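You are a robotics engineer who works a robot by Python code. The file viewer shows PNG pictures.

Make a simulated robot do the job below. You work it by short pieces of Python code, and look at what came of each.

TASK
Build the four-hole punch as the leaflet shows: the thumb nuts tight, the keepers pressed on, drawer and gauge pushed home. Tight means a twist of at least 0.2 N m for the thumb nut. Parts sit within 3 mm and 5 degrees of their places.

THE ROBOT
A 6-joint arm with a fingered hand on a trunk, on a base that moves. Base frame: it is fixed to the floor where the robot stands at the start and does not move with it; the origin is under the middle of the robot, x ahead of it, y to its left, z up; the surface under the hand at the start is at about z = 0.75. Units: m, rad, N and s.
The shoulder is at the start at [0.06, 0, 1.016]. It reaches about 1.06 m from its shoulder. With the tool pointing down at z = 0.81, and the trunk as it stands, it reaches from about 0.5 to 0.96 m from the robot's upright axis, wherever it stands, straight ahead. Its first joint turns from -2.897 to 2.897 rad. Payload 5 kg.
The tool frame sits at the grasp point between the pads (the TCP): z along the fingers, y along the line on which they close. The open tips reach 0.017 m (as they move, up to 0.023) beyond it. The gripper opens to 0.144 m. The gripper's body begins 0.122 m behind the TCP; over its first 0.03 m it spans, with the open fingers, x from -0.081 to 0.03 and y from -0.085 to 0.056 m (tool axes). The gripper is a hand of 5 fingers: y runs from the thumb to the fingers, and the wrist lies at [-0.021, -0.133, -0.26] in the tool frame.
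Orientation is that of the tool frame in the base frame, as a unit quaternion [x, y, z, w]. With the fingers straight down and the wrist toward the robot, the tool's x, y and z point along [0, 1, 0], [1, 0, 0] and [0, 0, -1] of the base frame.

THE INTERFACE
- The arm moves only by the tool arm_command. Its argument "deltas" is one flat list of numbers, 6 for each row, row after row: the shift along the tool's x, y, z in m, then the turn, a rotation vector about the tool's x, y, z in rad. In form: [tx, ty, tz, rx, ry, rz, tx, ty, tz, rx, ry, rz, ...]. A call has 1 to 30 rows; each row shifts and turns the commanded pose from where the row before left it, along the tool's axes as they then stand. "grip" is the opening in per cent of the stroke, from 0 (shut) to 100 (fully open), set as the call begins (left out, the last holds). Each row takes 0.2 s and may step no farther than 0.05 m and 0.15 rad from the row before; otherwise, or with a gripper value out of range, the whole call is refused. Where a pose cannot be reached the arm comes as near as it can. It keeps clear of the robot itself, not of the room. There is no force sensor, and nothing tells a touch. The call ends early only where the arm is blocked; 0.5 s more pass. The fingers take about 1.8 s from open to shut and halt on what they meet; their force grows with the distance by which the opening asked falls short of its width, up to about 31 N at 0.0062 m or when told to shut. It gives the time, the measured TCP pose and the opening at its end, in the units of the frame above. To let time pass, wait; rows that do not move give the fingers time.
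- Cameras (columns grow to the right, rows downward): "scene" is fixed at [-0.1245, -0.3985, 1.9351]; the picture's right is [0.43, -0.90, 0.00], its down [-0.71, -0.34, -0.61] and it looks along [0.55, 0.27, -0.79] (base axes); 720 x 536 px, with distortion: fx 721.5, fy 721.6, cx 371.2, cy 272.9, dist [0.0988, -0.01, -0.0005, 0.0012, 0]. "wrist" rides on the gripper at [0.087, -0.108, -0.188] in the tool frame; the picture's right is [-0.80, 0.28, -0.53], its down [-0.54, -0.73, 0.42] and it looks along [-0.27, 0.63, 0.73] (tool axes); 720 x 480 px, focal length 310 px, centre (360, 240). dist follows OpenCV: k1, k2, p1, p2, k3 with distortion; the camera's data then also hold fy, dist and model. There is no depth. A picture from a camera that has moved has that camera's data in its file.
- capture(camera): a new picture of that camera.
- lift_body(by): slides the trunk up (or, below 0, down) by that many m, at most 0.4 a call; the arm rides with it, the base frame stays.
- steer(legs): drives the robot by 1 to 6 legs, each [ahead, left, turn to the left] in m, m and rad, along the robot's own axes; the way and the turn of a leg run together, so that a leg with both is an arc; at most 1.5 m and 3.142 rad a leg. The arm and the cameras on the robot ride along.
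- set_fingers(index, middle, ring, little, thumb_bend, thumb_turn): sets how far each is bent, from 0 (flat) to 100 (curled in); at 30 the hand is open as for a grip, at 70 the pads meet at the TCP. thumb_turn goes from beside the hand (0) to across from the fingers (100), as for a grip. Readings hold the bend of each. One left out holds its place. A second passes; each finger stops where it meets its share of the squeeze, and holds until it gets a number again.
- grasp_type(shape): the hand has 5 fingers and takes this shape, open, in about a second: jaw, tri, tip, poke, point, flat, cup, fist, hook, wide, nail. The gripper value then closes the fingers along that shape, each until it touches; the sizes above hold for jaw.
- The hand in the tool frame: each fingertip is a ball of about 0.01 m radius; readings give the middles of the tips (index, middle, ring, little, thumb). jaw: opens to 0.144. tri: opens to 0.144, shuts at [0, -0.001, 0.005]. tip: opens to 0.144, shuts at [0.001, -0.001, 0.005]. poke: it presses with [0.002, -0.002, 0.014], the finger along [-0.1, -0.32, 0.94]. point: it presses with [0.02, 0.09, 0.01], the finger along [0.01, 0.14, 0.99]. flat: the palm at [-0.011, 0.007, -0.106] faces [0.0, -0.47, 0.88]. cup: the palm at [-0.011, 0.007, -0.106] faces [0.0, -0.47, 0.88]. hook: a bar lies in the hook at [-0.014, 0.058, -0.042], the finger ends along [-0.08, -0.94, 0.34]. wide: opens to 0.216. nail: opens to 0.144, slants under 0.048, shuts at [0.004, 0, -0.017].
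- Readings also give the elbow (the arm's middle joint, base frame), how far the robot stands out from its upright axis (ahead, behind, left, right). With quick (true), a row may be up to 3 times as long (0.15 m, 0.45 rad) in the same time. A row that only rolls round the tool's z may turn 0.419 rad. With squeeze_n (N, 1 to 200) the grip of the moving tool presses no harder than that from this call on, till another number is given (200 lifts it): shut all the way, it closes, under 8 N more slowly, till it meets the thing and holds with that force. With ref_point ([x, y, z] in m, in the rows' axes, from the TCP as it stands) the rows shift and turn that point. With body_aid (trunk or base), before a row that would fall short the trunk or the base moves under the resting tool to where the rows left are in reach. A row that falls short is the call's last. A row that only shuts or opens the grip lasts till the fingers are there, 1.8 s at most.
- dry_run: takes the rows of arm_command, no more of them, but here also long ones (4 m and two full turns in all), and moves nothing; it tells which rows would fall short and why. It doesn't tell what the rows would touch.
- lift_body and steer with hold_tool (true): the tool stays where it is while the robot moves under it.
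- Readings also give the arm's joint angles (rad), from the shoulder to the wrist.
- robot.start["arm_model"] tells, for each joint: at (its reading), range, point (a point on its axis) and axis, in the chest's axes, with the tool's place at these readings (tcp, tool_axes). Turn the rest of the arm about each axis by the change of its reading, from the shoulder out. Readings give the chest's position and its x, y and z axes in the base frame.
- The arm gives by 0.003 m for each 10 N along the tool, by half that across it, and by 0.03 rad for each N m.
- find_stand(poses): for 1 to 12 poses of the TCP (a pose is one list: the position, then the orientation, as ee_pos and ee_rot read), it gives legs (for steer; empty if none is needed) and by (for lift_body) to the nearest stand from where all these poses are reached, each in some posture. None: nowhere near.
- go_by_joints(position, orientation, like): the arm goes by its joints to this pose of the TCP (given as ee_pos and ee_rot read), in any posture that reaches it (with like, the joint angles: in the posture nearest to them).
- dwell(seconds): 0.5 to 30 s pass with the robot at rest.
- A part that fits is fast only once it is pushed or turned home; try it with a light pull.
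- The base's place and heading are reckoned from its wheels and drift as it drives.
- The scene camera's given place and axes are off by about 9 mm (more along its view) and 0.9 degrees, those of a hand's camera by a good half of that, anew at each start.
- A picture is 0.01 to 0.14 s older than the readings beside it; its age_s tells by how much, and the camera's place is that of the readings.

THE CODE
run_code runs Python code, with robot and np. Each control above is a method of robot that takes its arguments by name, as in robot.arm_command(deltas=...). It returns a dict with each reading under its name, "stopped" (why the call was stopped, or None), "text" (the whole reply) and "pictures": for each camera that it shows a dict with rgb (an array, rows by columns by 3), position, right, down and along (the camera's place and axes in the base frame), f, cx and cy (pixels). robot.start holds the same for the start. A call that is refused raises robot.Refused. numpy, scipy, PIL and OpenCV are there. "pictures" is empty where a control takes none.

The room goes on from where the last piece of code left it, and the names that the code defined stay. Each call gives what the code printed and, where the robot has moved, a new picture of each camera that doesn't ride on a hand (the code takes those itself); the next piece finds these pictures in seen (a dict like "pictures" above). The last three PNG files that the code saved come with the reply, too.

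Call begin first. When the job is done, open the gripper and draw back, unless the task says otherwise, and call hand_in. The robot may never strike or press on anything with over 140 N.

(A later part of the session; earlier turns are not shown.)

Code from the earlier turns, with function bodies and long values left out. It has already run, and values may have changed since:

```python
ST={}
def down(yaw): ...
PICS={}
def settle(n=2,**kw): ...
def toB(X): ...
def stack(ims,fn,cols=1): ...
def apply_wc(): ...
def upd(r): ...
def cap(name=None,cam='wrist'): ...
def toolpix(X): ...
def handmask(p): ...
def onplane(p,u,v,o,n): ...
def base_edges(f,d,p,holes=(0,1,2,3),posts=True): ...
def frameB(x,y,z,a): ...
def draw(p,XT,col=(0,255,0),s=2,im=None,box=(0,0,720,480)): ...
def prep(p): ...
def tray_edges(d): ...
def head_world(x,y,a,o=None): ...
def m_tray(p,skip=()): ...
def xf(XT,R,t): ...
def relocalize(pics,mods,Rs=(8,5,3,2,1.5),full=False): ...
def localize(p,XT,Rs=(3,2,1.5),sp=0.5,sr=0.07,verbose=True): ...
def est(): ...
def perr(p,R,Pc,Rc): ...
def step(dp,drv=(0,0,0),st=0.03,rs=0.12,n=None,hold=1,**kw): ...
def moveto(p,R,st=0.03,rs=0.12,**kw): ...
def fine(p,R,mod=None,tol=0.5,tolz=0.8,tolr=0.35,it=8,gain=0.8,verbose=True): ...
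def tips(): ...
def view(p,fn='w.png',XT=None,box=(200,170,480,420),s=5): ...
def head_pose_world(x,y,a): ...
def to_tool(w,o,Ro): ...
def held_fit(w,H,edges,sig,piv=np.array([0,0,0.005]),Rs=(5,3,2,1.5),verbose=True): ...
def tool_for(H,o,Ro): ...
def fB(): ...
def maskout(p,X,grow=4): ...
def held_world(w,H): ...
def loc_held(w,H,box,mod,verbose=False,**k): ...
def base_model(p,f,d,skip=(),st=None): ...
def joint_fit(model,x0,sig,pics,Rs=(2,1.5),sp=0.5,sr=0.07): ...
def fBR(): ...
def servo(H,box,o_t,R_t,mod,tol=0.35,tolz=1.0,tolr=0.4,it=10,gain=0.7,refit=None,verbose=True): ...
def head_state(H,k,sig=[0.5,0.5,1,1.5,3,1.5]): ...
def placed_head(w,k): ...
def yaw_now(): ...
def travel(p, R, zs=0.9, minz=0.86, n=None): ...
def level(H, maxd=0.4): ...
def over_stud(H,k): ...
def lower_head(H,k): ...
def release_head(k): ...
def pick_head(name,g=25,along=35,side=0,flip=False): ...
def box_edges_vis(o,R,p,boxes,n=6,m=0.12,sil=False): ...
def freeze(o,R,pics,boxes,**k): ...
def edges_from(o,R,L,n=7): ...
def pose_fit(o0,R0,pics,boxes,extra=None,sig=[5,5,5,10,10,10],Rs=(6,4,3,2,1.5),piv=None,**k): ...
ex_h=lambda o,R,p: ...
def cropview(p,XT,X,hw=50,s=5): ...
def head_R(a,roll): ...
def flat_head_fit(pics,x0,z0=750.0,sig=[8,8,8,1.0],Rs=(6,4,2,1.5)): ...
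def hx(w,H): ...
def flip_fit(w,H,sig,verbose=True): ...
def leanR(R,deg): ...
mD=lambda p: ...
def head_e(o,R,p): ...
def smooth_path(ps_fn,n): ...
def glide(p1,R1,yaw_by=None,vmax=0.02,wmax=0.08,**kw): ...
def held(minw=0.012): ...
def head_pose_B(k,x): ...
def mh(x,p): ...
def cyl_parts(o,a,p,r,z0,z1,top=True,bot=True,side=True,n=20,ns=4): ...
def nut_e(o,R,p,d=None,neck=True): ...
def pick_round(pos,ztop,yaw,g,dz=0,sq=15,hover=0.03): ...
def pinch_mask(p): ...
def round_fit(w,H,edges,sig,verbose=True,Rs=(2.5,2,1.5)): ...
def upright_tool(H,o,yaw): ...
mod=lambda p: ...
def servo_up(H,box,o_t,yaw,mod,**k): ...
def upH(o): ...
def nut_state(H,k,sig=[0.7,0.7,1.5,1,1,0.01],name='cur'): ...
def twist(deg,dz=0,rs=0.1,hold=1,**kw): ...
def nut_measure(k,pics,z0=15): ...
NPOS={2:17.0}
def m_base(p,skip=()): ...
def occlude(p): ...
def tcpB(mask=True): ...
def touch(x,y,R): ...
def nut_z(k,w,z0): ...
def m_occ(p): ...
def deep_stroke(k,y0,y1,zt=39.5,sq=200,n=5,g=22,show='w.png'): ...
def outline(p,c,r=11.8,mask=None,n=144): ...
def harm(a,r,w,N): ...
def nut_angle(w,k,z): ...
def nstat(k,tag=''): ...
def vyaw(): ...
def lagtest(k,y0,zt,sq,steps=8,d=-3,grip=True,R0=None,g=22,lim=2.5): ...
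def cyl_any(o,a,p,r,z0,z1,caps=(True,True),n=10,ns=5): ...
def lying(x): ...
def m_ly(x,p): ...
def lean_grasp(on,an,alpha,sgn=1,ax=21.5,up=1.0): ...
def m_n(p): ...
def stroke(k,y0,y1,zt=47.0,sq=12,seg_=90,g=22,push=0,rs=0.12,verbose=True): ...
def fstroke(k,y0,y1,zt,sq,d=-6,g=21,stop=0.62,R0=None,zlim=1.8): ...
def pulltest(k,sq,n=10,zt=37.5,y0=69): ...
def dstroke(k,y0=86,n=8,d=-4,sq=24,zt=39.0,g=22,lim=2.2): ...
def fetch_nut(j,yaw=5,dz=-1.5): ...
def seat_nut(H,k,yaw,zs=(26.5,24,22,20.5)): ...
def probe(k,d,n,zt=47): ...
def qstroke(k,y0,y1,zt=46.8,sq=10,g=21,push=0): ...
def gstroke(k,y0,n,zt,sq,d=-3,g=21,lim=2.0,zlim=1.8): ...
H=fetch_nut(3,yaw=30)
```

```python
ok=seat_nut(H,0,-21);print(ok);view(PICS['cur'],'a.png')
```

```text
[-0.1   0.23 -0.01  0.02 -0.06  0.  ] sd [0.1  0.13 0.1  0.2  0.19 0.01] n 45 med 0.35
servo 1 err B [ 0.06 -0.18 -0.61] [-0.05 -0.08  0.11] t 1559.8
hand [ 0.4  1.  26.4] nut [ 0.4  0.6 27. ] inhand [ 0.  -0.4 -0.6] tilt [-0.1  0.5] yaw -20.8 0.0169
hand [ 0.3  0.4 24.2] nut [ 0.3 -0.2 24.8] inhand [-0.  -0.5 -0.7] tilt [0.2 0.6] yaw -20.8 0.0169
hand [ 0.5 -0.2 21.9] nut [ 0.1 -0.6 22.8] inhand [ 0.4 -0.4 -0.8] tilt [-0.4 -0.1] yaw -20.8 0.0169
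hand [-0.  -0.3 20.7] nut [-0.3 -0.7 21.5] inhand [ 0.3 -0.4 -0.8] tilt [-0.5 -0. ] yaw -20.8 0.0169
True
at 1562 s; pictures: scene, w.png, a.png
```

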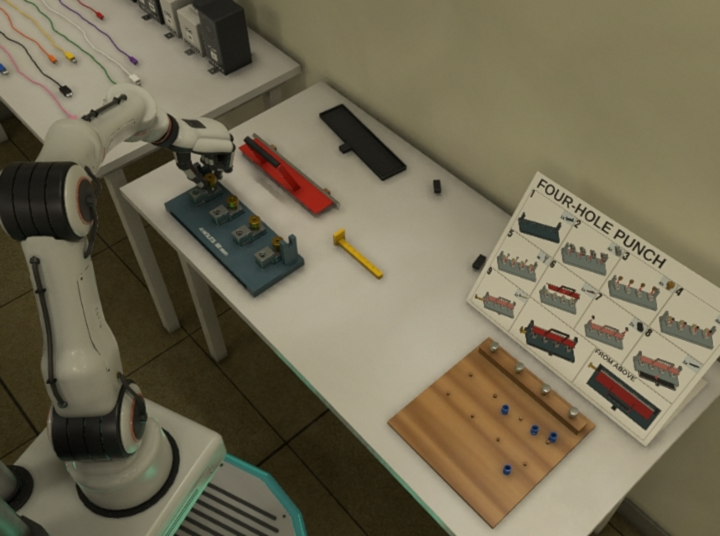

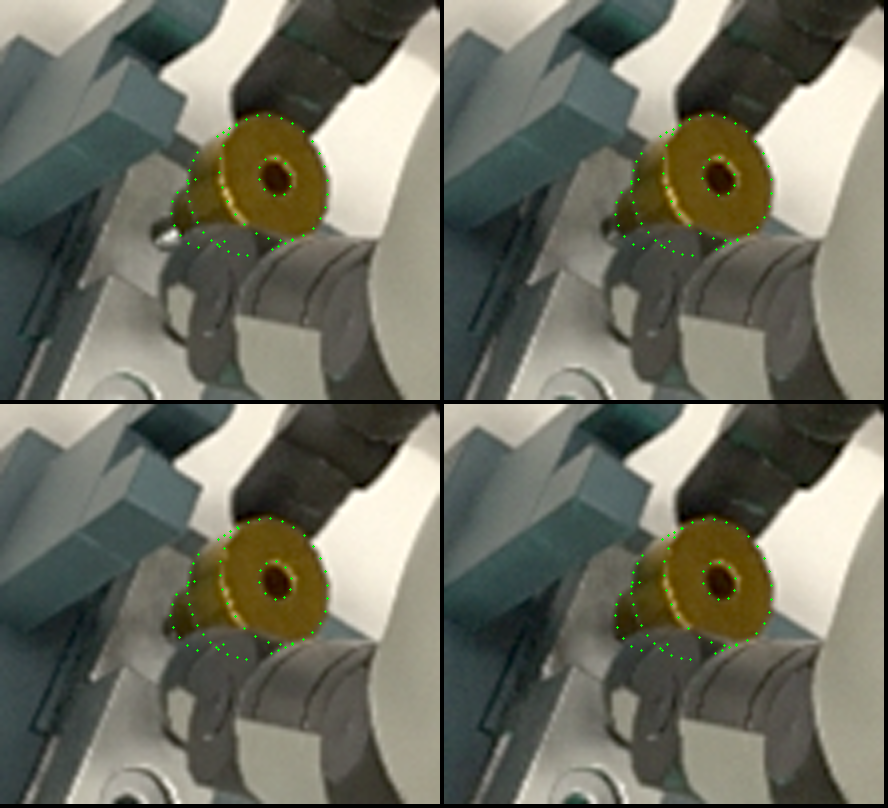

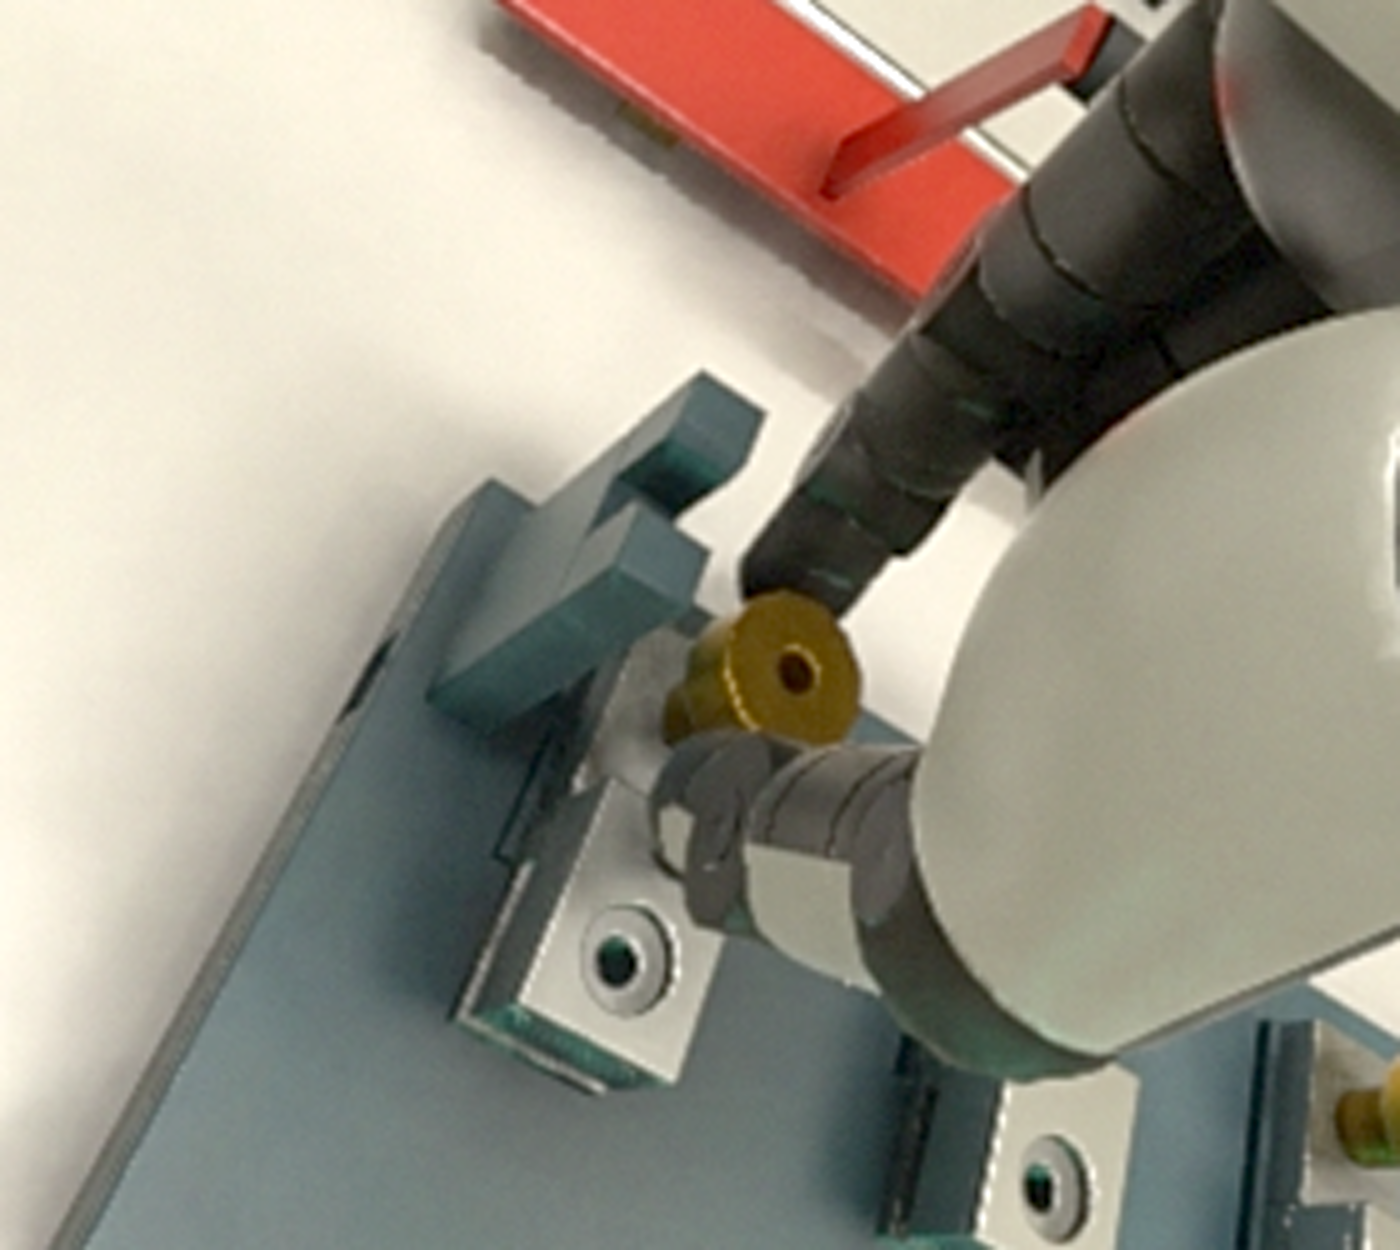

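```python
settle(1,grip=21);settle(2);z,im,t=nstat(0,'rel');NPOS[0]=z
fine(fB()(-120,41,47),down(-21),m_occ,tol=0.5,tolz=0.5,it=6)
z,im,t=nstat(0,'c');NPOS[0]=z
im2=probe(0,4,6)
stack([im,im2],'w.png',2)
```

```text
rel yaw -20.9 tcp [ 0.1 -0.9 47. ] nut z 17.27 ang 7.3 (0.09) w 30.9 idx [ 0.4 26.1  5.6] th [ -0.3 -25.4   4.2]
fine 5 err [-0.19  0.47  0.6 ] [0.06 0.07 0.26] vis-est [ 0.2 -0.2 -1.4] t 1566.8
c yaw -20.7 tcp [-0.3 -0.3 47.6] nut z 17.26 ang 4.6 (0.13) w 30.9 idx [ 0.4 26.1  5.6] th [ -0.3 -25.4   4.2]
  yaw -17 lag -0.10 [ 0.3 -0.1 -0.4] [ 0.4 26.1  5.6] [ -0.3 -25.4   4.2]
  yaw -13 lag -0.15 [ 0.1  0.4 -0.9] [ 0.4 26.1  5.6] [ -0.3 -25.4   4.2]
  yaw -9 lag 0.17 [-0.3  0.4 -0.6] [ 0.4 26.1  5.6] [ -0.3 -25.4   4.2]
  yaw -5 lag -0.37 [-0.1 -0.3  1.6] [ 0.4 26.1  5.6] [ -0.3 -25.4   4.2]
  yaw -1 lag 0.18 [ 0.3 -0.7  0.4] [ 0.4 26.1  5.6] [ -0.3 -25.4   4.2]
  yaw 3 lag -0.02 [ 0.4 -0.3  0.3] [ 0.4 26.1  5.6] [ -0.3 -25.4   4.2]
at 1571 s; pictures: scene, w.png
```

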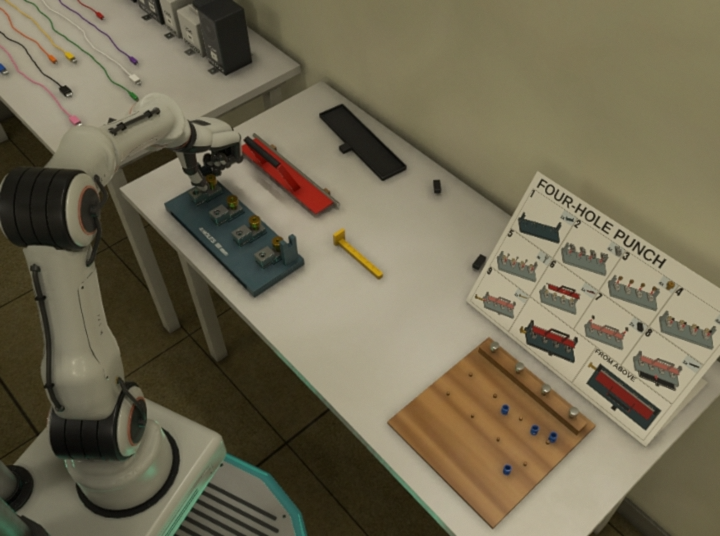

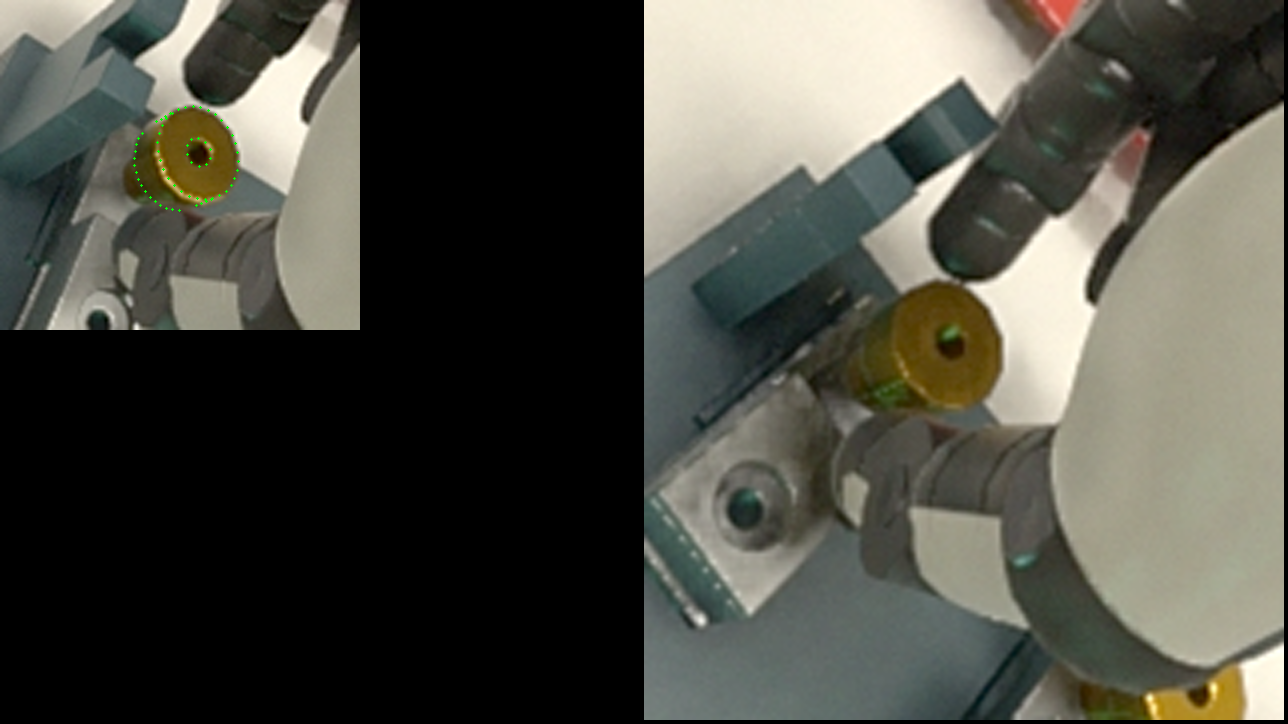

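```python
im=probe(0,3,3)
twist(-40-yaw_now(),rs=0.13)
fine(fB()(-120,41,47),down(-40),m_occ,tol=0.5,tolz=0.6,it=4)
im2=probe(0,-4,4)
stack([im,im2],'w.png',2)
```

```text
yaw 6 lag -0.05 [ 0.4 -0.2 -0.5] [ 0.4 26.1  5.6] [ -0.3 -25.4   4.2]
  yaw 9 lag -0.00 [-0.2 -0.4  0.7] [ 0.4 26.1  5.6] [ -0.3 -25.4   4.2]
  yaw 12 lag -0.07 [0.2 0.  0.1] [ 0.4 26.1  5.6] [ -0.3 -25.4   4.2]
fine 1 err [ 0.    0.03 -0.56] [ 0.04  0.01 -0.16] vis-est [ 0.6 -0.8 -0.8] t 1576.0
  yaw -44 lag 0.04 [0.2 0.7 0.3] [-0.1 24.6  5.7] [ -0.3 -25.4   4.2]
  yaw -48 lag 0.17 [0.9 0.2 0.1] [-0.1 24.6  5.7] [ -0.3 -25.4   4.2]
  yaw -52 lag 0.15 [0.4 0.8 0.5] [-0.1 24.6  5.7] [ -0.3 -25.4   4.2]
  yaw -56 lag 0.34 [-0.2  0.4 -0.2] [-0.1 24.6  5.7] [ -0.3 -25.4   4.2]
at 1579 s; pictures: scene, w.png
```

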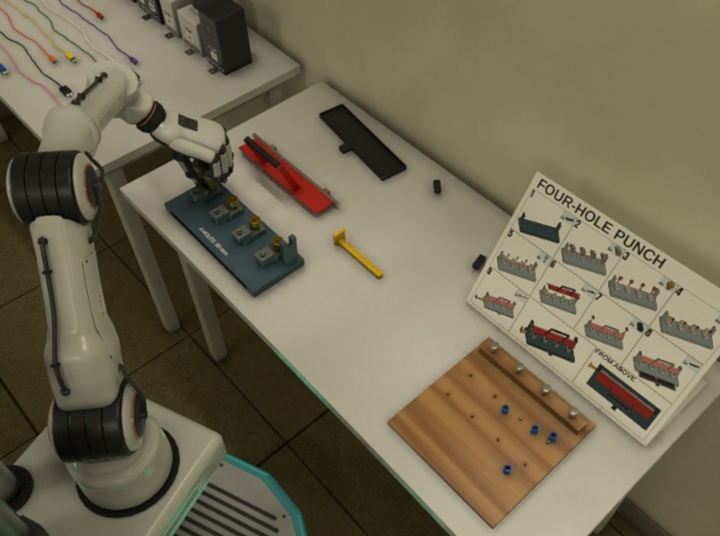

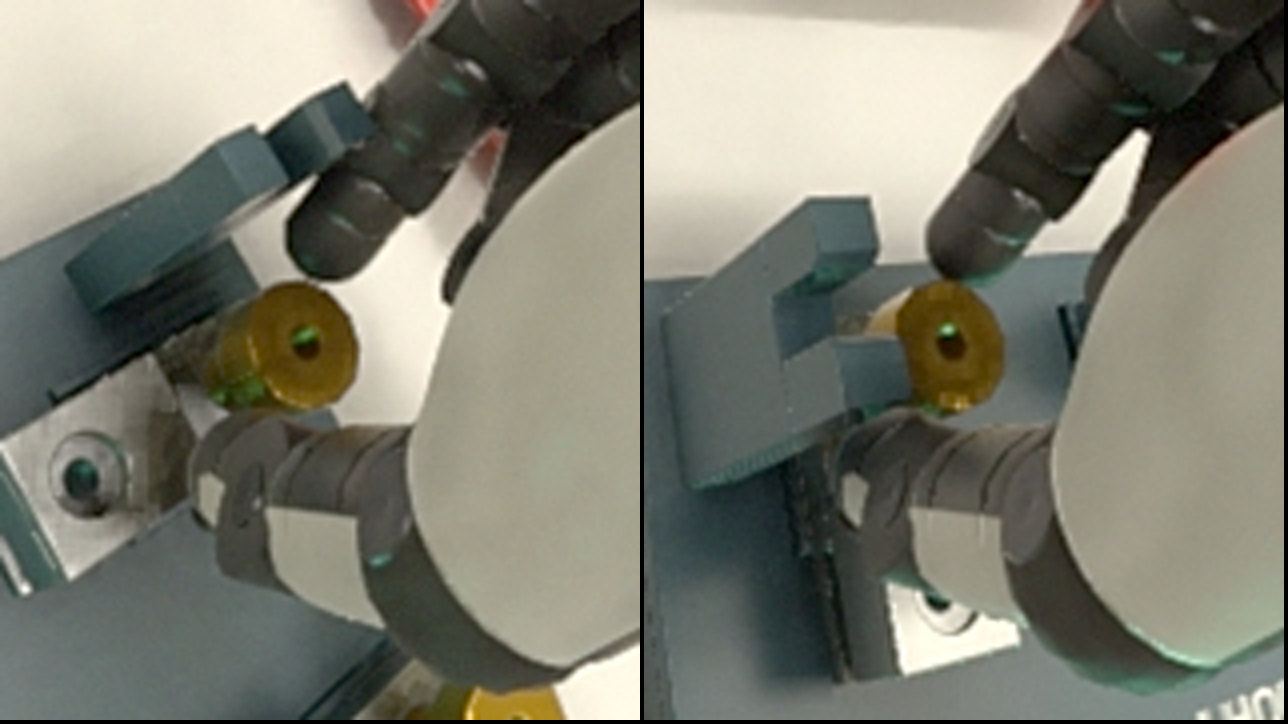

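```python
import time
t0=time.time()
for i in range(6):
    if not qstroke(0,9,-54,zt=46.8,sq=10,push=0.8 if i<3 else 0): print('STOP');break
print(time.time()-t0);view(PICS['cur'],'a.png',box=(280,220,440,400),s=4);
```

```text
z 17.09 [-0.4  0.6 -1.7] w 20.4 | z 16.89 [ 0.7  0.7 -1. ] w 14.5 | z 16.94 [ 5.9 -0.7 -2.4] w 15.1 | STOP
49.06300759315491
at 1608 s; pictures: scene, a.png
```

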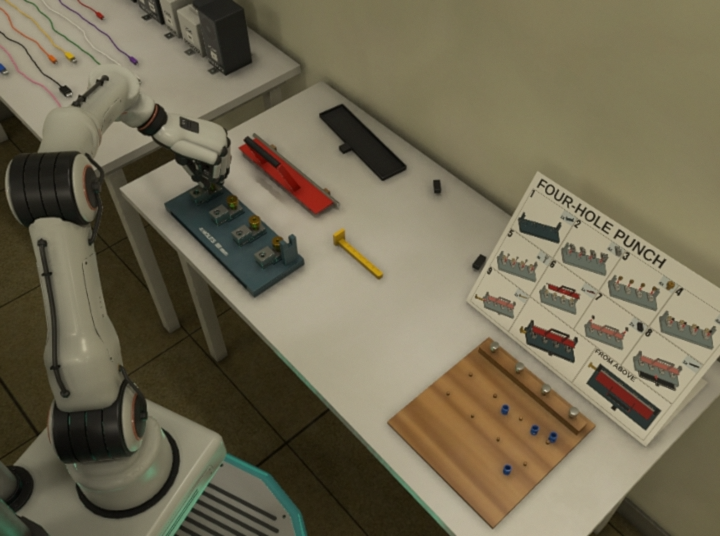

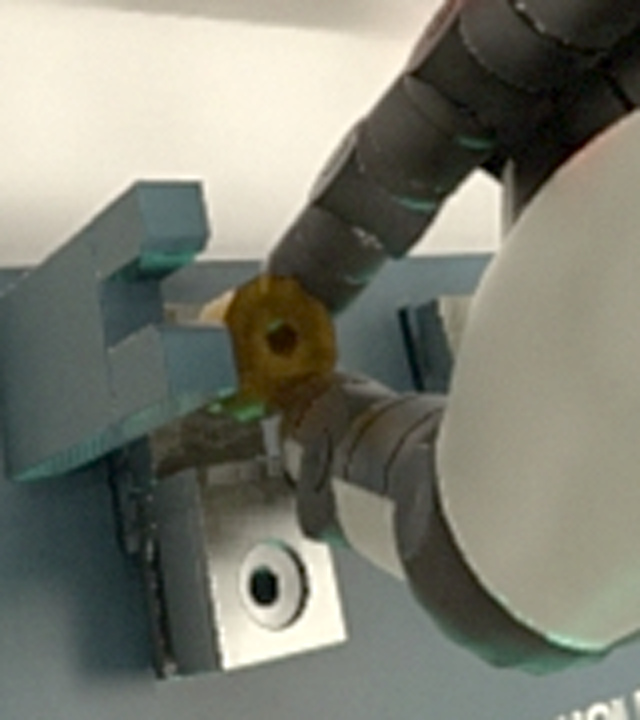

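```python
print(np.round(np.array(ST['fingertips'])*1e3,1))
settle(1,grip=21);settle(1);twist(0,dz=3);z,im,t=nstat(0,'open')
twist(-21-yaw_now(),rs=0.1)
fine(fB()(-120,41,48),down(-21),m_occ,tol=0.5,tolz=0.5,it=6)
z,im2,t=nstat(0,'c');NPOS[0]=z;stack([im,im2],'w.png',2);view(PICS['cur'],'a.png',XT=m_base(PICS['cur']));
```

```text
[[   0.9   16.     5.7]
 [ -11.6   -3.2  -84.1]
 [ -36.2   -6.2  -92.4]
 [ -52.5   -7.7 -100.3]
 [ -12.2  -14.3    0.4]]
open yaw -54.3 tcp [-1.5  0.6 46.4] nut z 16.65 ang 17.1 (0.10) w 32.4 idx [-0.3 26.3  5.6] th [ -0.2 -26.4   3.3]
fine 4 err [ 0.18 -0.11 -0.34] [0.18 0.07 0.09] vis-est [-0.3  0.1 -0.1] t 1613.8
c yaw -20.9 tcp [ 0.1  0.3 47.7] nut z 16.42 ang 16.8 (0.15) w 30.5 idx [-0.3 26.3  5.6] th [  0.  -25.8   5.6]
at 1614 s; pictures: scene, w.png, a.png
```

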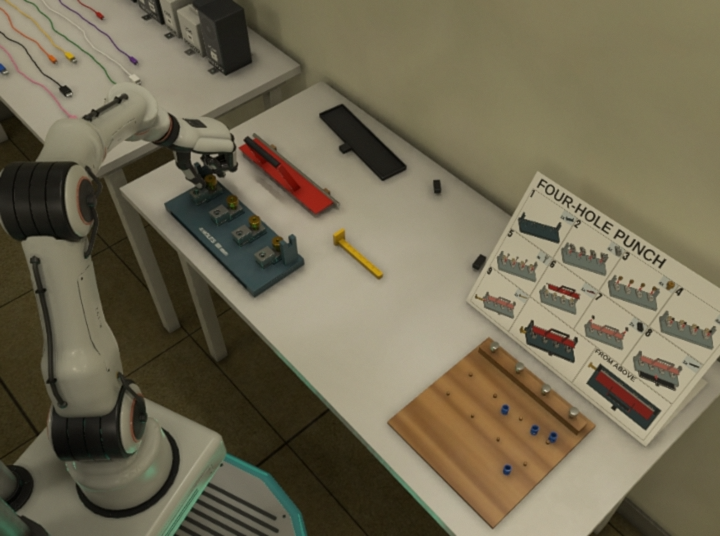

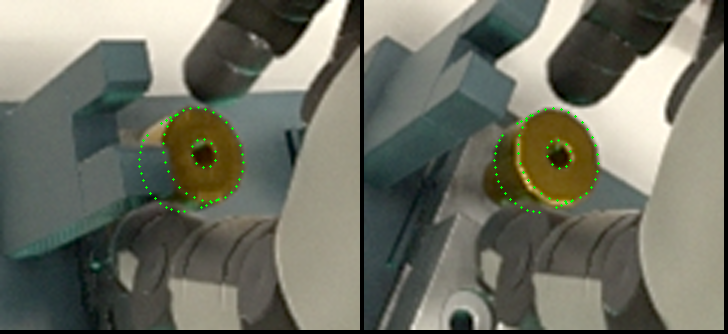

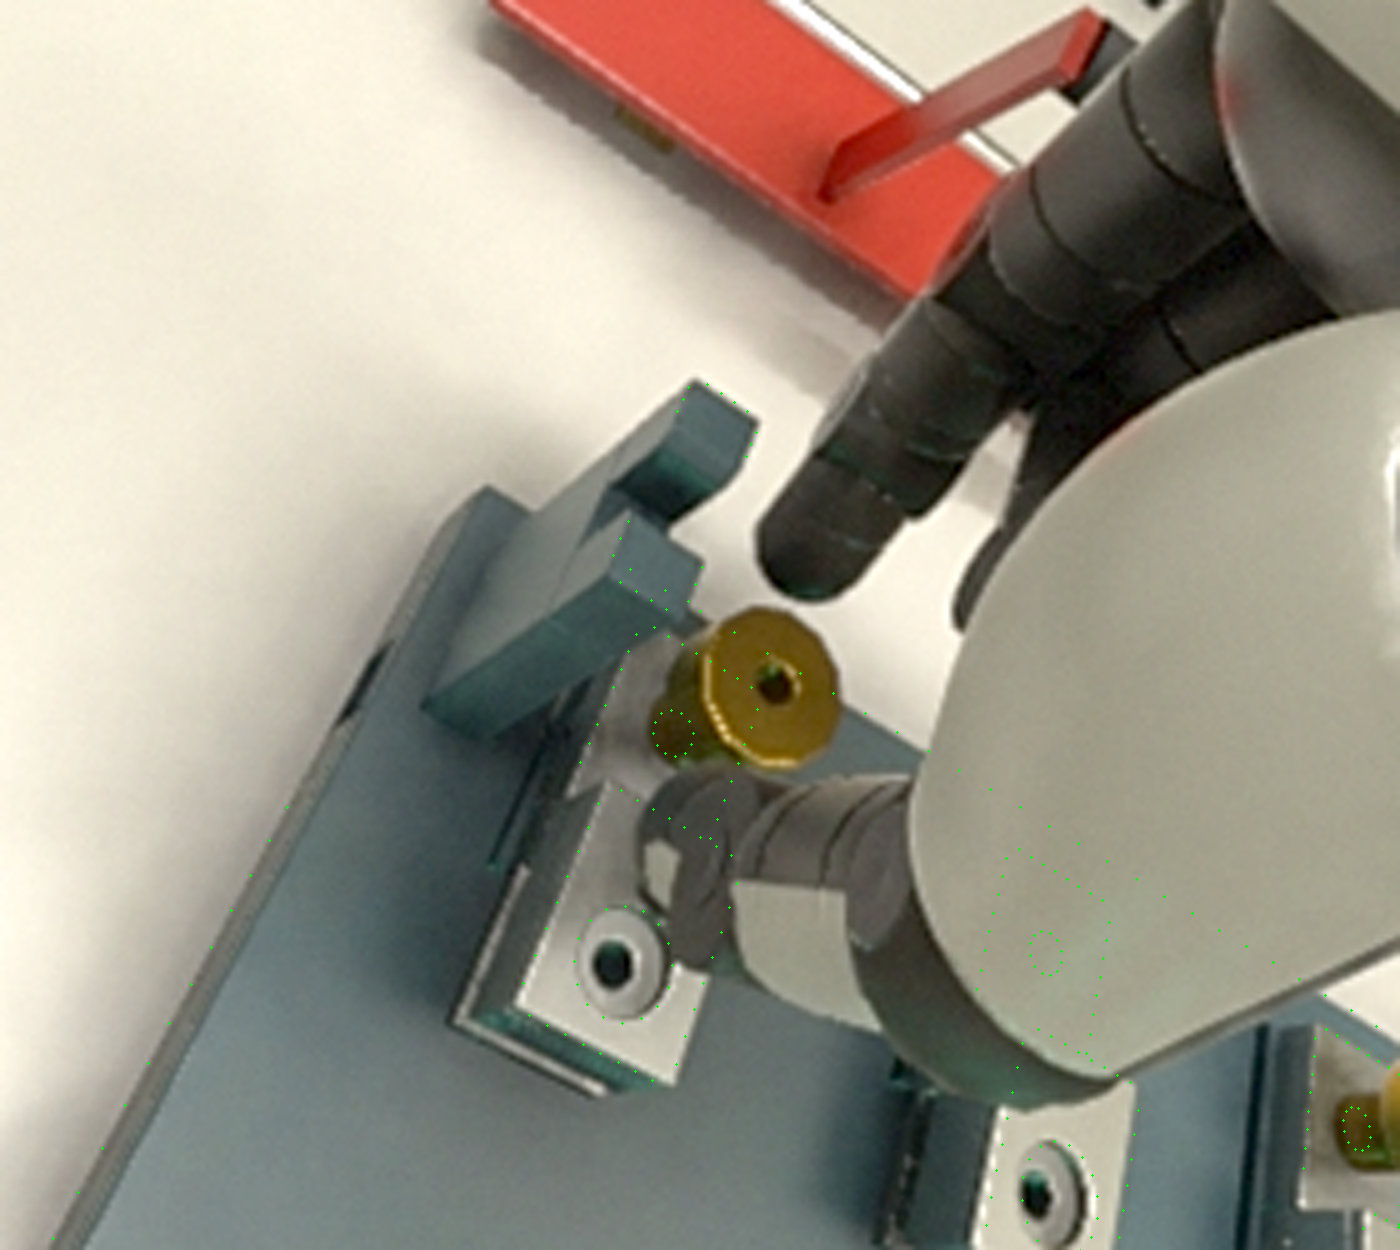

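```python
t0=time.time()
for i in range(8):
    if not qstroke(0,9,-54,zt=max(47.0,NPOS[0]+31.8),sq=10): print('STOP');break
print(time.time()-t0);view(PICS['cur'],'a.png',box=(280,220,440,400),s=4);
```

```text
z 16.56 [ 0.5  1.1 -2.4] w 17.8 | z 16.27 [ 0.7  0.9 -1.2] w 20.6 | z 16.27 [ 0.8 -0.2 -1.6] w 17.0 | z 16.25 [-0.2  0.7 -1.7] w 16.3 | z 16.02 [ 0.4  0.1 -2. ] w 18.5 | z 15.80 [-0.   1.3 -2. ] w 20.2 | z 15.55 [-0.5  1.2 -1.7] w 18.5 | z 15.54 [-0.2  0.3 -1.1] w 18.3 | 100.41594314575195
at 1682 s; pictures: scene, a.png
```

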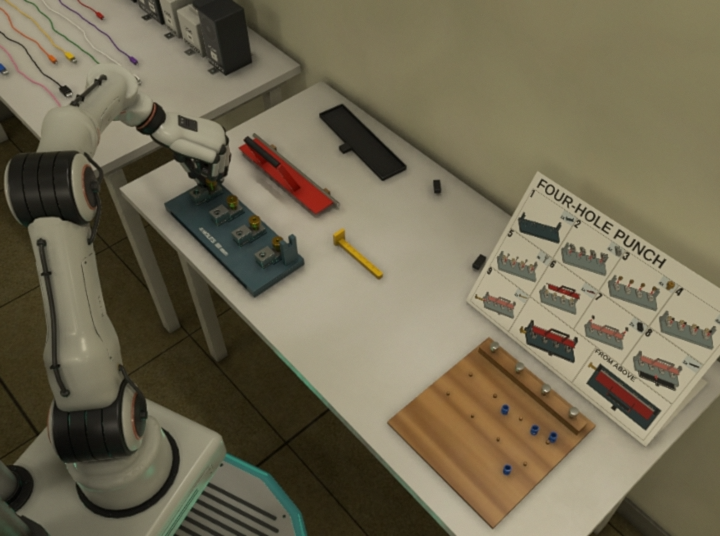

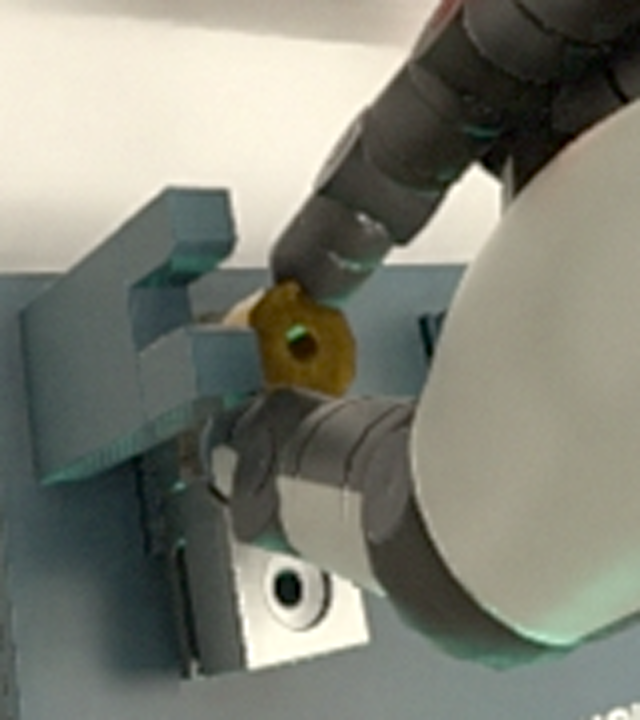

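```python
t0=time.time()
for i in range(9):
    if not qstroke(0,9,-54,zt=47.5,sq=10): print('STOP');break
print(time.time()-t0);view(PICS['cur'],'a.png',box=(280,220,440,400),s=4);
```

```text
z 15.22 [ 0.   0.2 -1.5] w 19.7 | z 14.99 [-0.6  0.8 -1.6] w 18.1 | z 14.80 [-0.   0.5 -2.2] w 20.6 | z 14.76 [ 0.1  0.9 -2.1] w 18.4 | z 14.42 [-0.   0.4 -0.8] w 14.4 | z 14.34 [-0.2  0.1 -1.9] w 18.3 | z 14.28 [ 0.7  0.1 -1.7] w 20.0 | z 14.04 [ 0.   0.3 -1.5] w 18.2 | z 13.77 [ 0.2  0.9 -0.6] w 18.5 | 132.93769192695618
at 1758 s; pictures: scene, a.png
```

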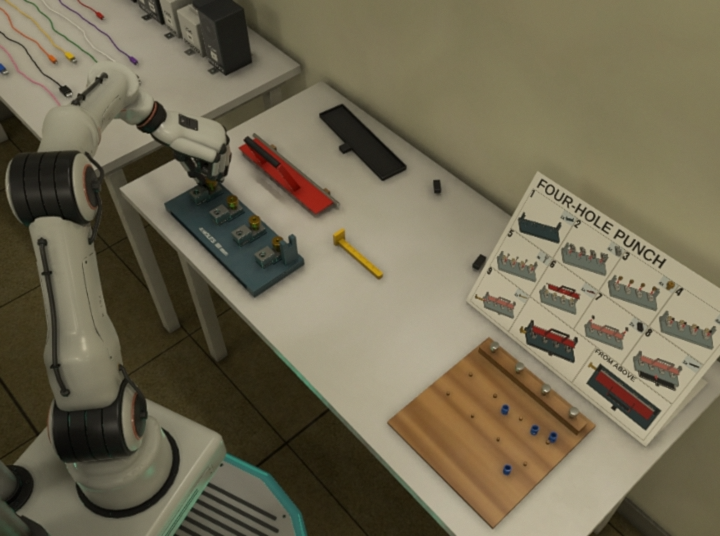

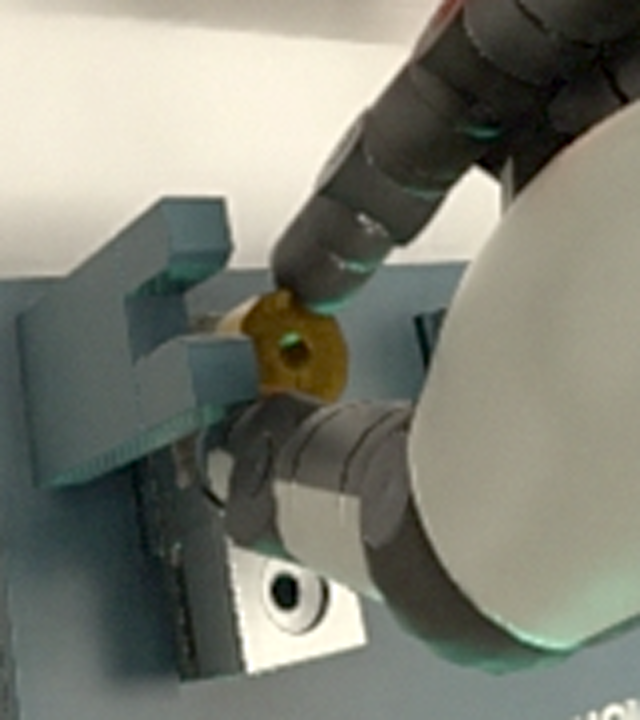

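```python
for i in range(4):
    if not qstroke(0,9,-54,zt=47.1,sq=10): print('STOP');break
print()
fstroke(0,6,-48,46.6,14,d=-9,stop=0.8)
```

```text
z 13.71 [-0.   0.2 -0.9] w 19.3 | z 13.54 [ 0.1  0.8 -1.5] w 16.1 | z 13.30 [-0.6  0.9 -1.6] w 20.3 | z 13.24 [-0.4  0.6 -1.5] w 17.4 | 
open yaw 5.9 tcp [-0.   0.2 47.1] nut z 12.99 ang 21.0 (0.16) w 29.7 idx [ 0.1 25.   6.6] th [  0.3 -26.9   4.3]
open yaw -48.0 tcp [-0.8  2.6 45.1] nut z 13.26 ang 14.3 (0.13) w 33.3 idx [ 0.  25.7  5.6] th [  0.4 -29.5   4.6]
   lags 0.03 0.23 0.51 0.24 0.49 0.22 0.37 | open 0.05 | dz 0.6 0.6 0.4 -0.7 -0.7 -1.2 -1.4 | turned -54 nut -6.7 (mod 30) None
at 1812 s; pictures: scene, w.png
```

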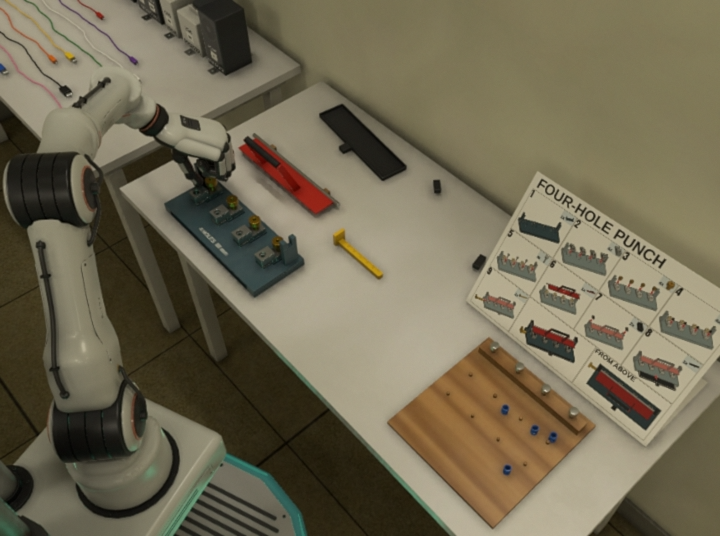

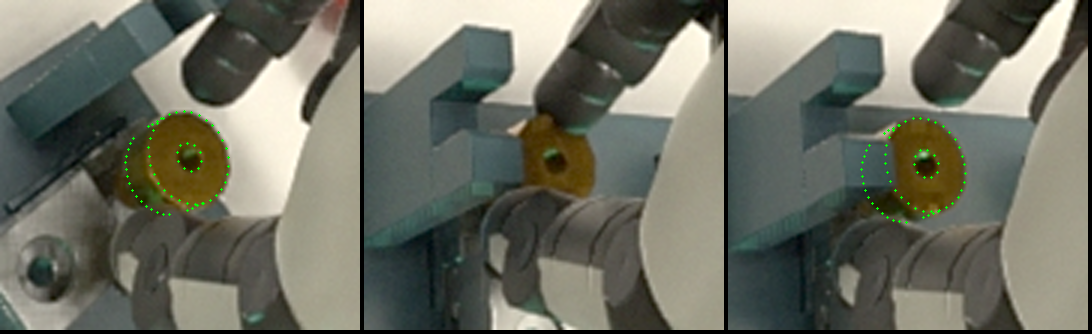

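```python
gstroke(0,4,10,46.3,22,d=-4)
```

```text
open yaw 4.1 tcp [ 0.2  0.1 46.9] nut z 12.89 ang 13.5 (0.12) w 33.7 idx [ 0.  25.7  5.6] th [ -0.5 -28.4   3.6]
   0 lag -0.10 off 0.2 -2.0 0.8 ang 18 idx 0.4 th -1.3 w 18.4
   -4 lag -0.20 off 1.0 -1.9 0.8 ang 13 idx 0.4 th -3.2 w 18.4
open yaw 0.0 tcp [ 0.5  1.6 46.9] nut z 12.92 ang 17.0 (0.12) w 33.0 idx [ 0.2 26.1  5. ] th [  0.1 -26.2   4.8]
   open lag -0.01 | turned -4 nut 3.5 (mod 30) slide
at 1825 s; pictures: scene, w.png
```

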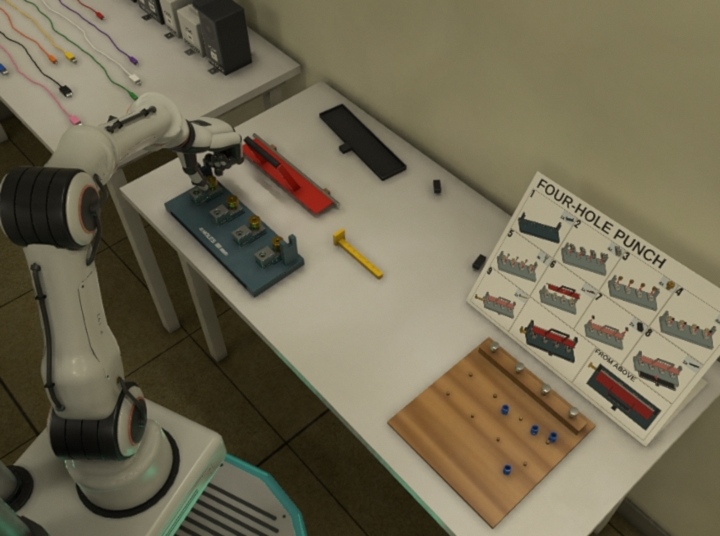

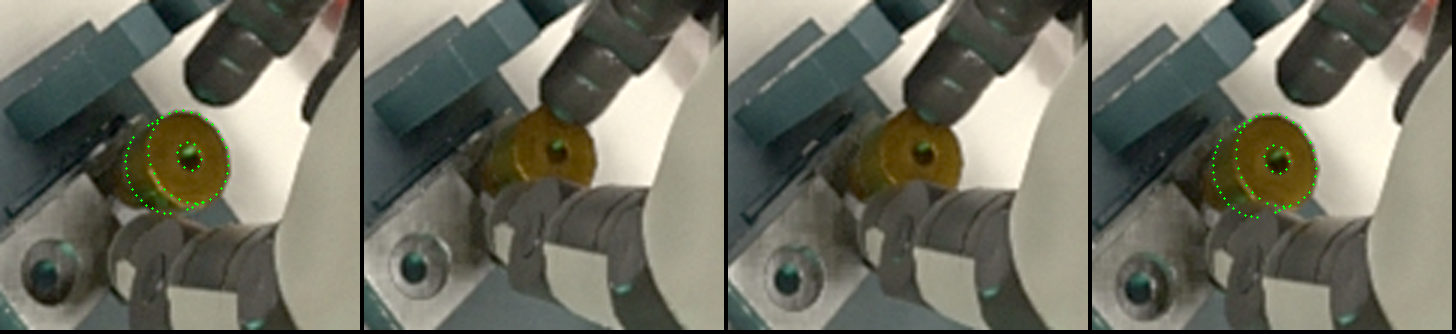

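```python
gstroke(0,-4,9,45.9,22,d=-4,lim=2.8)
```

```text
open yaw -3.7 tcp [ 1.1  0.6 46.9] nut z 12.98 ang 17.6 (0.15) w 31.7 idx [ 0.2 26.1  5. ] th [ -1.  -25.4   4.2]
   0 lag -0.08 off -1.8 -2.0 1.7 ang 19 idx 3.1 th -1.4 w 13.7
   -4 lag 0.01 off -1.1 -1.9 2.0 ang 21 idx 2.7 th -2.4 w 13.7
open yaw -7.6 tcp [ 2.6  3.4 46.4] nut z 13.01 ang 21.5 (0.12) w 30.3 idx [ 2.1 25.6  5.6] th [  0.1 -24.7   4.3]
   open lag 0.13 | turned -4 nut 3.9 (mod 30) slide
at 1838 s; pictures: scene, w.png
```

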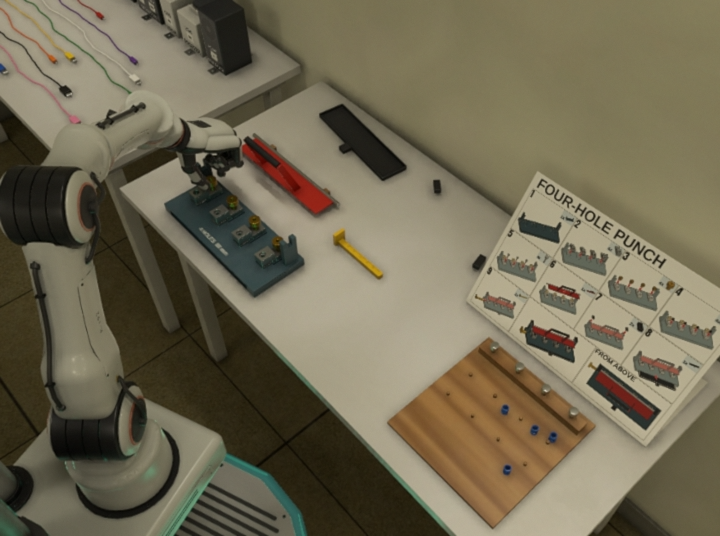

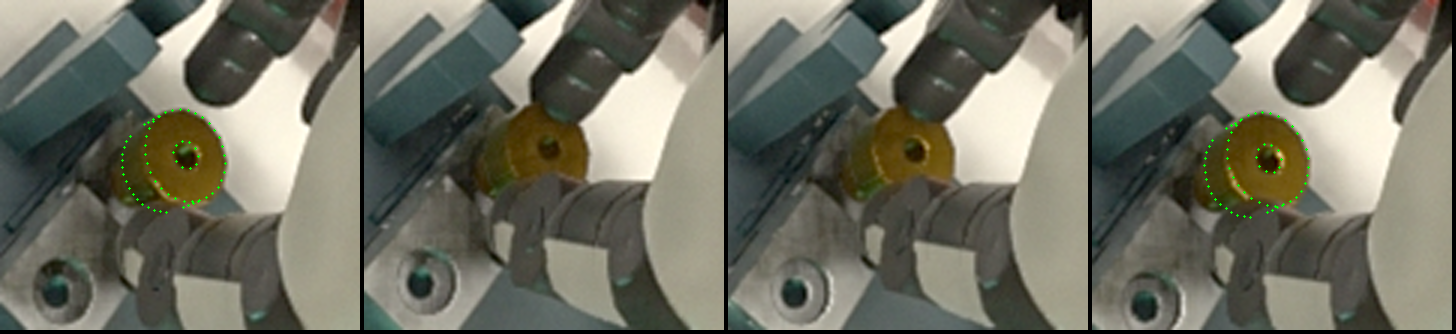

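```python
c=fB()(-120,41,46.2);R=down(-8)
for i in range(6):
    w=cap('cur');localize(w,m_occ(w),verbose=False);dp,dr=perr(c,R,w['Pt'],w['Rt'])
    print(np.round(toB(w['Pt'])-[-120,41,0],1),np.round(np.degrees(dr),2),'est',np.round(toB(est()[0])-[-120,41,0],1),np.round(ST['joint angles'],3),np.round(ST['chest position'],4))
    step(dp*0.7,dr*0.7)
```

```text
[ 2.6  3.2 46.3] [ 0.14  0.53 -0.4 ] est [ 2.1  3.8 44.5] [-0.443  0.276  0.     1.812 -0.826  0.677  0.869] [0.108  0.1951 0.9165]
[ 0.3  1.  47.2] [-0.01 -0.06 -0.18] est [-0.6  2.1 45.7] [-0.447  0.279  0.     1.801 -0.812  0.693  0.853] [0.1081 0.1951 0.9165]
[-0.1  0.2 46.4] [-0.15 -0.25 -0.14] est [-1.   0.7 44.5] [-0.447  0.281  0.     1.801 -0.806  0.693  0.853] [0.108  0.1952 0.9165]
[ 0.1 -0.5 47. ] [-0.03 -0.02 -0.05] est [-0.8  0.1 44.9] [-0.45   0.278  0.     1.805 -0.817  0.693  0.864] [0.1078 0.1952 0.9165]
[-0.4 -0.7 46.5] [ 0.02 -0.08 -0.02] est [-0.8  0.1 44.3] [-0.45   0.279  0.     1.805 -0.817  0.693  0.864] [0.1078 0.1952 0.9165]
[-0.5 -0.8 47. ] [-0.06 -0.16 -0.01] est [-1.5 -0.6 45.1] [-0.45   0.279  0.     1.803 -0.812  0.695  0.86 ] [0.1076 0.1952 0.9165]
at 1843 s; pictures: scene
```

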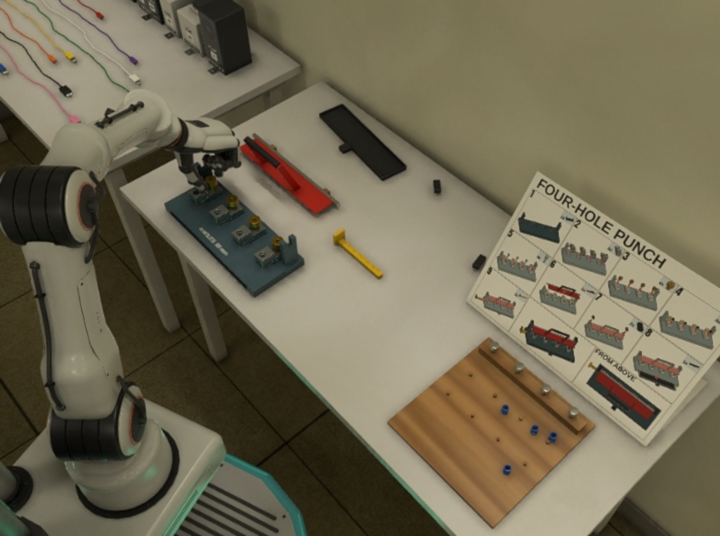

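```python
for i in range(8):
    step([0,0,0.0006]);t=tcpB()-[-120,41,0];print(np.round(t,1),np.round(toB(est()[0])-[-120,41,0],1),np.round(np.array(ST['fingertips'])[4]*1e3,1))
    if t[2]>48: break
```

```text
[-0.7 -1.  46.3] [-1.4 -0.5 43.9] [  0.  -27.2   3.6]
[-0.3 -1.5 46.4] [-0.6 -1.1 44. ] [ -0.4 -26.4   3.9]
[-0.3 -1.5 46.2] [-1.5 -1.5 44.2] [ -0.4 -26.4   3.9]
[-0.3 -1.5 46.1] [-1.5 -1.5 44.2] [ -0.4 -26.4   3.9]
[-0.2 -0.9 46.1] [-0.7 -0.3 44.1] [ -0.5 -27.1   4.4]
[-0.3 -1.2 46.6] [-1.3 -1.2 44.3] [ -0.5 -27.1   4.4]
[-0.  -1.2 46.2] [-1.1 -1.1 44.3] [  0.7 -26.2   4.1]
[-0.1 -1.2 46.1] [-1.1 -1.  44.4] [  0.3 -27.    4.5]
at 1847 s; pictures: scene
```

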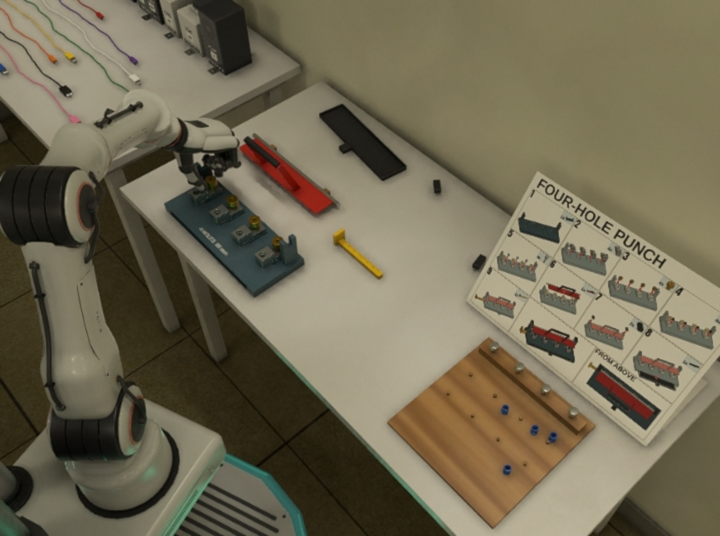

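```python
for i in range(10):
    step([0,0,0.001]);t=tcpB()-[-120,41,0];print(np.round(t,1),np.round(toB(est()[0])-[-120,41,0],1),np.round(np.array(ST['fingertips'])[4]*1e3,1))
    if t[2]>48: break
```

```text
[-0.2 -1.2 46.3] [-1.4 -1.2 44.2] [  0.3 -27.    4.5]
[-0.3 -0.9 46.9] [-1.9 -1.1 45. ] [  0.6 -27.1   4.8]
[ 0.2 -1.9 46.3] [-0.6 -1.4 45. ] [ -0.4 -25.9   4.1]
[ 0.3 -1.9 46.8] [-1.2 -1.5 45.1] [ -0.4 -25.9   4.1]
[ 0.2 -1.8 47. ] [-1.3 -1.3 45.1] [ -0.4 -25.9   4.1]
[ 0.2 -1.4 46.7] [-1.3 -1.  44.9] [  0.4 -27.8   4.3]
[-0.1 -1.5 47. ] [-1.2 -1.1 44.9] [  0.4 -27.8   4.3]
[ 0.1 -1.  47. ] [-0.9  0.4 45.5] [  0.4 -27.8   4.3]
[ 0.3 -0.7 46.7] [-0.4  0.3 44.8] [ -0.1 -26.4   4.7]
[ 0.2  0.2 46.6] [-0.5  1.4 45. ] [ -0.8 -27.2   4.4]
at 1854 s; pictures: scene
```

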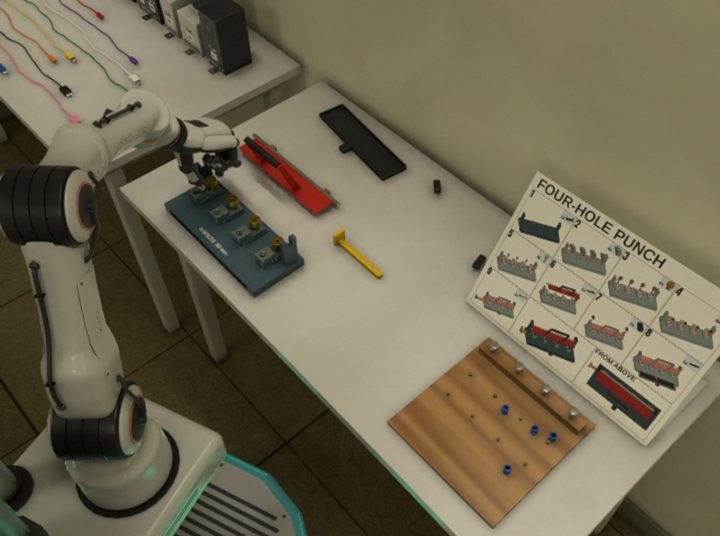

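```python
for i in range(10):
    step([0,0,0.0012]);t=tcpB()-[-120,41,0];print(np.round(t,1),np.round(toB(est()[0])-[-120,41,0],1),np.round(np.array(ST['fingertips'])[4]*1e3,1))
    if t[2]>48: break
print(robot.arm_command(deltas=[0]*6)['text'])
```

```text
[ 0.7 -0.1 48.1] [-0.1  1.  46.1] [  0.4 -26.3   4.1]
t: 1854.7
ee_pos: [0.7607, 0.4176, 0.8188]
ee_rot: [0.757, 0.654, 0.0, 0.007]
gripper_width: 0.0299
shape: tip
bend: [60.0, 93.0, 95.0, 96.0, 62.0, 100.0]
fingertips: [[0.0021, 0.0256, 0.0056], [-0.0124, -0.0059, -0.0669], [-0.0353, -0.0098, -0.0793], [-0.0519, -0.012, -0.0887], [0.0004, -0.0263, 0.0041]]
joint angles: [-0.457, 0.272, 0.0, 1.812, -0.852, 0.702, 0.895]
elbow: [0.2822, 0.2522, 1.246]
joints allow a turn about the tool's z of: [1.92, -0.349]
trunk travel left (down, up): [-0.325, 0.265]
robot x, y, heading: [0.1081, 0.1953, 0.003]
stands out: [0.719, 0.319, 0.35, 0.319]
chest position: [0.1077, 0.1928, 0.9162]
chest axes: [[1.0, 0.0005, -0.001], [-0.0005, 1.0, -0.001], [0.001, 0.001, 1.0]]
at 1855 s; pictures: scene
```

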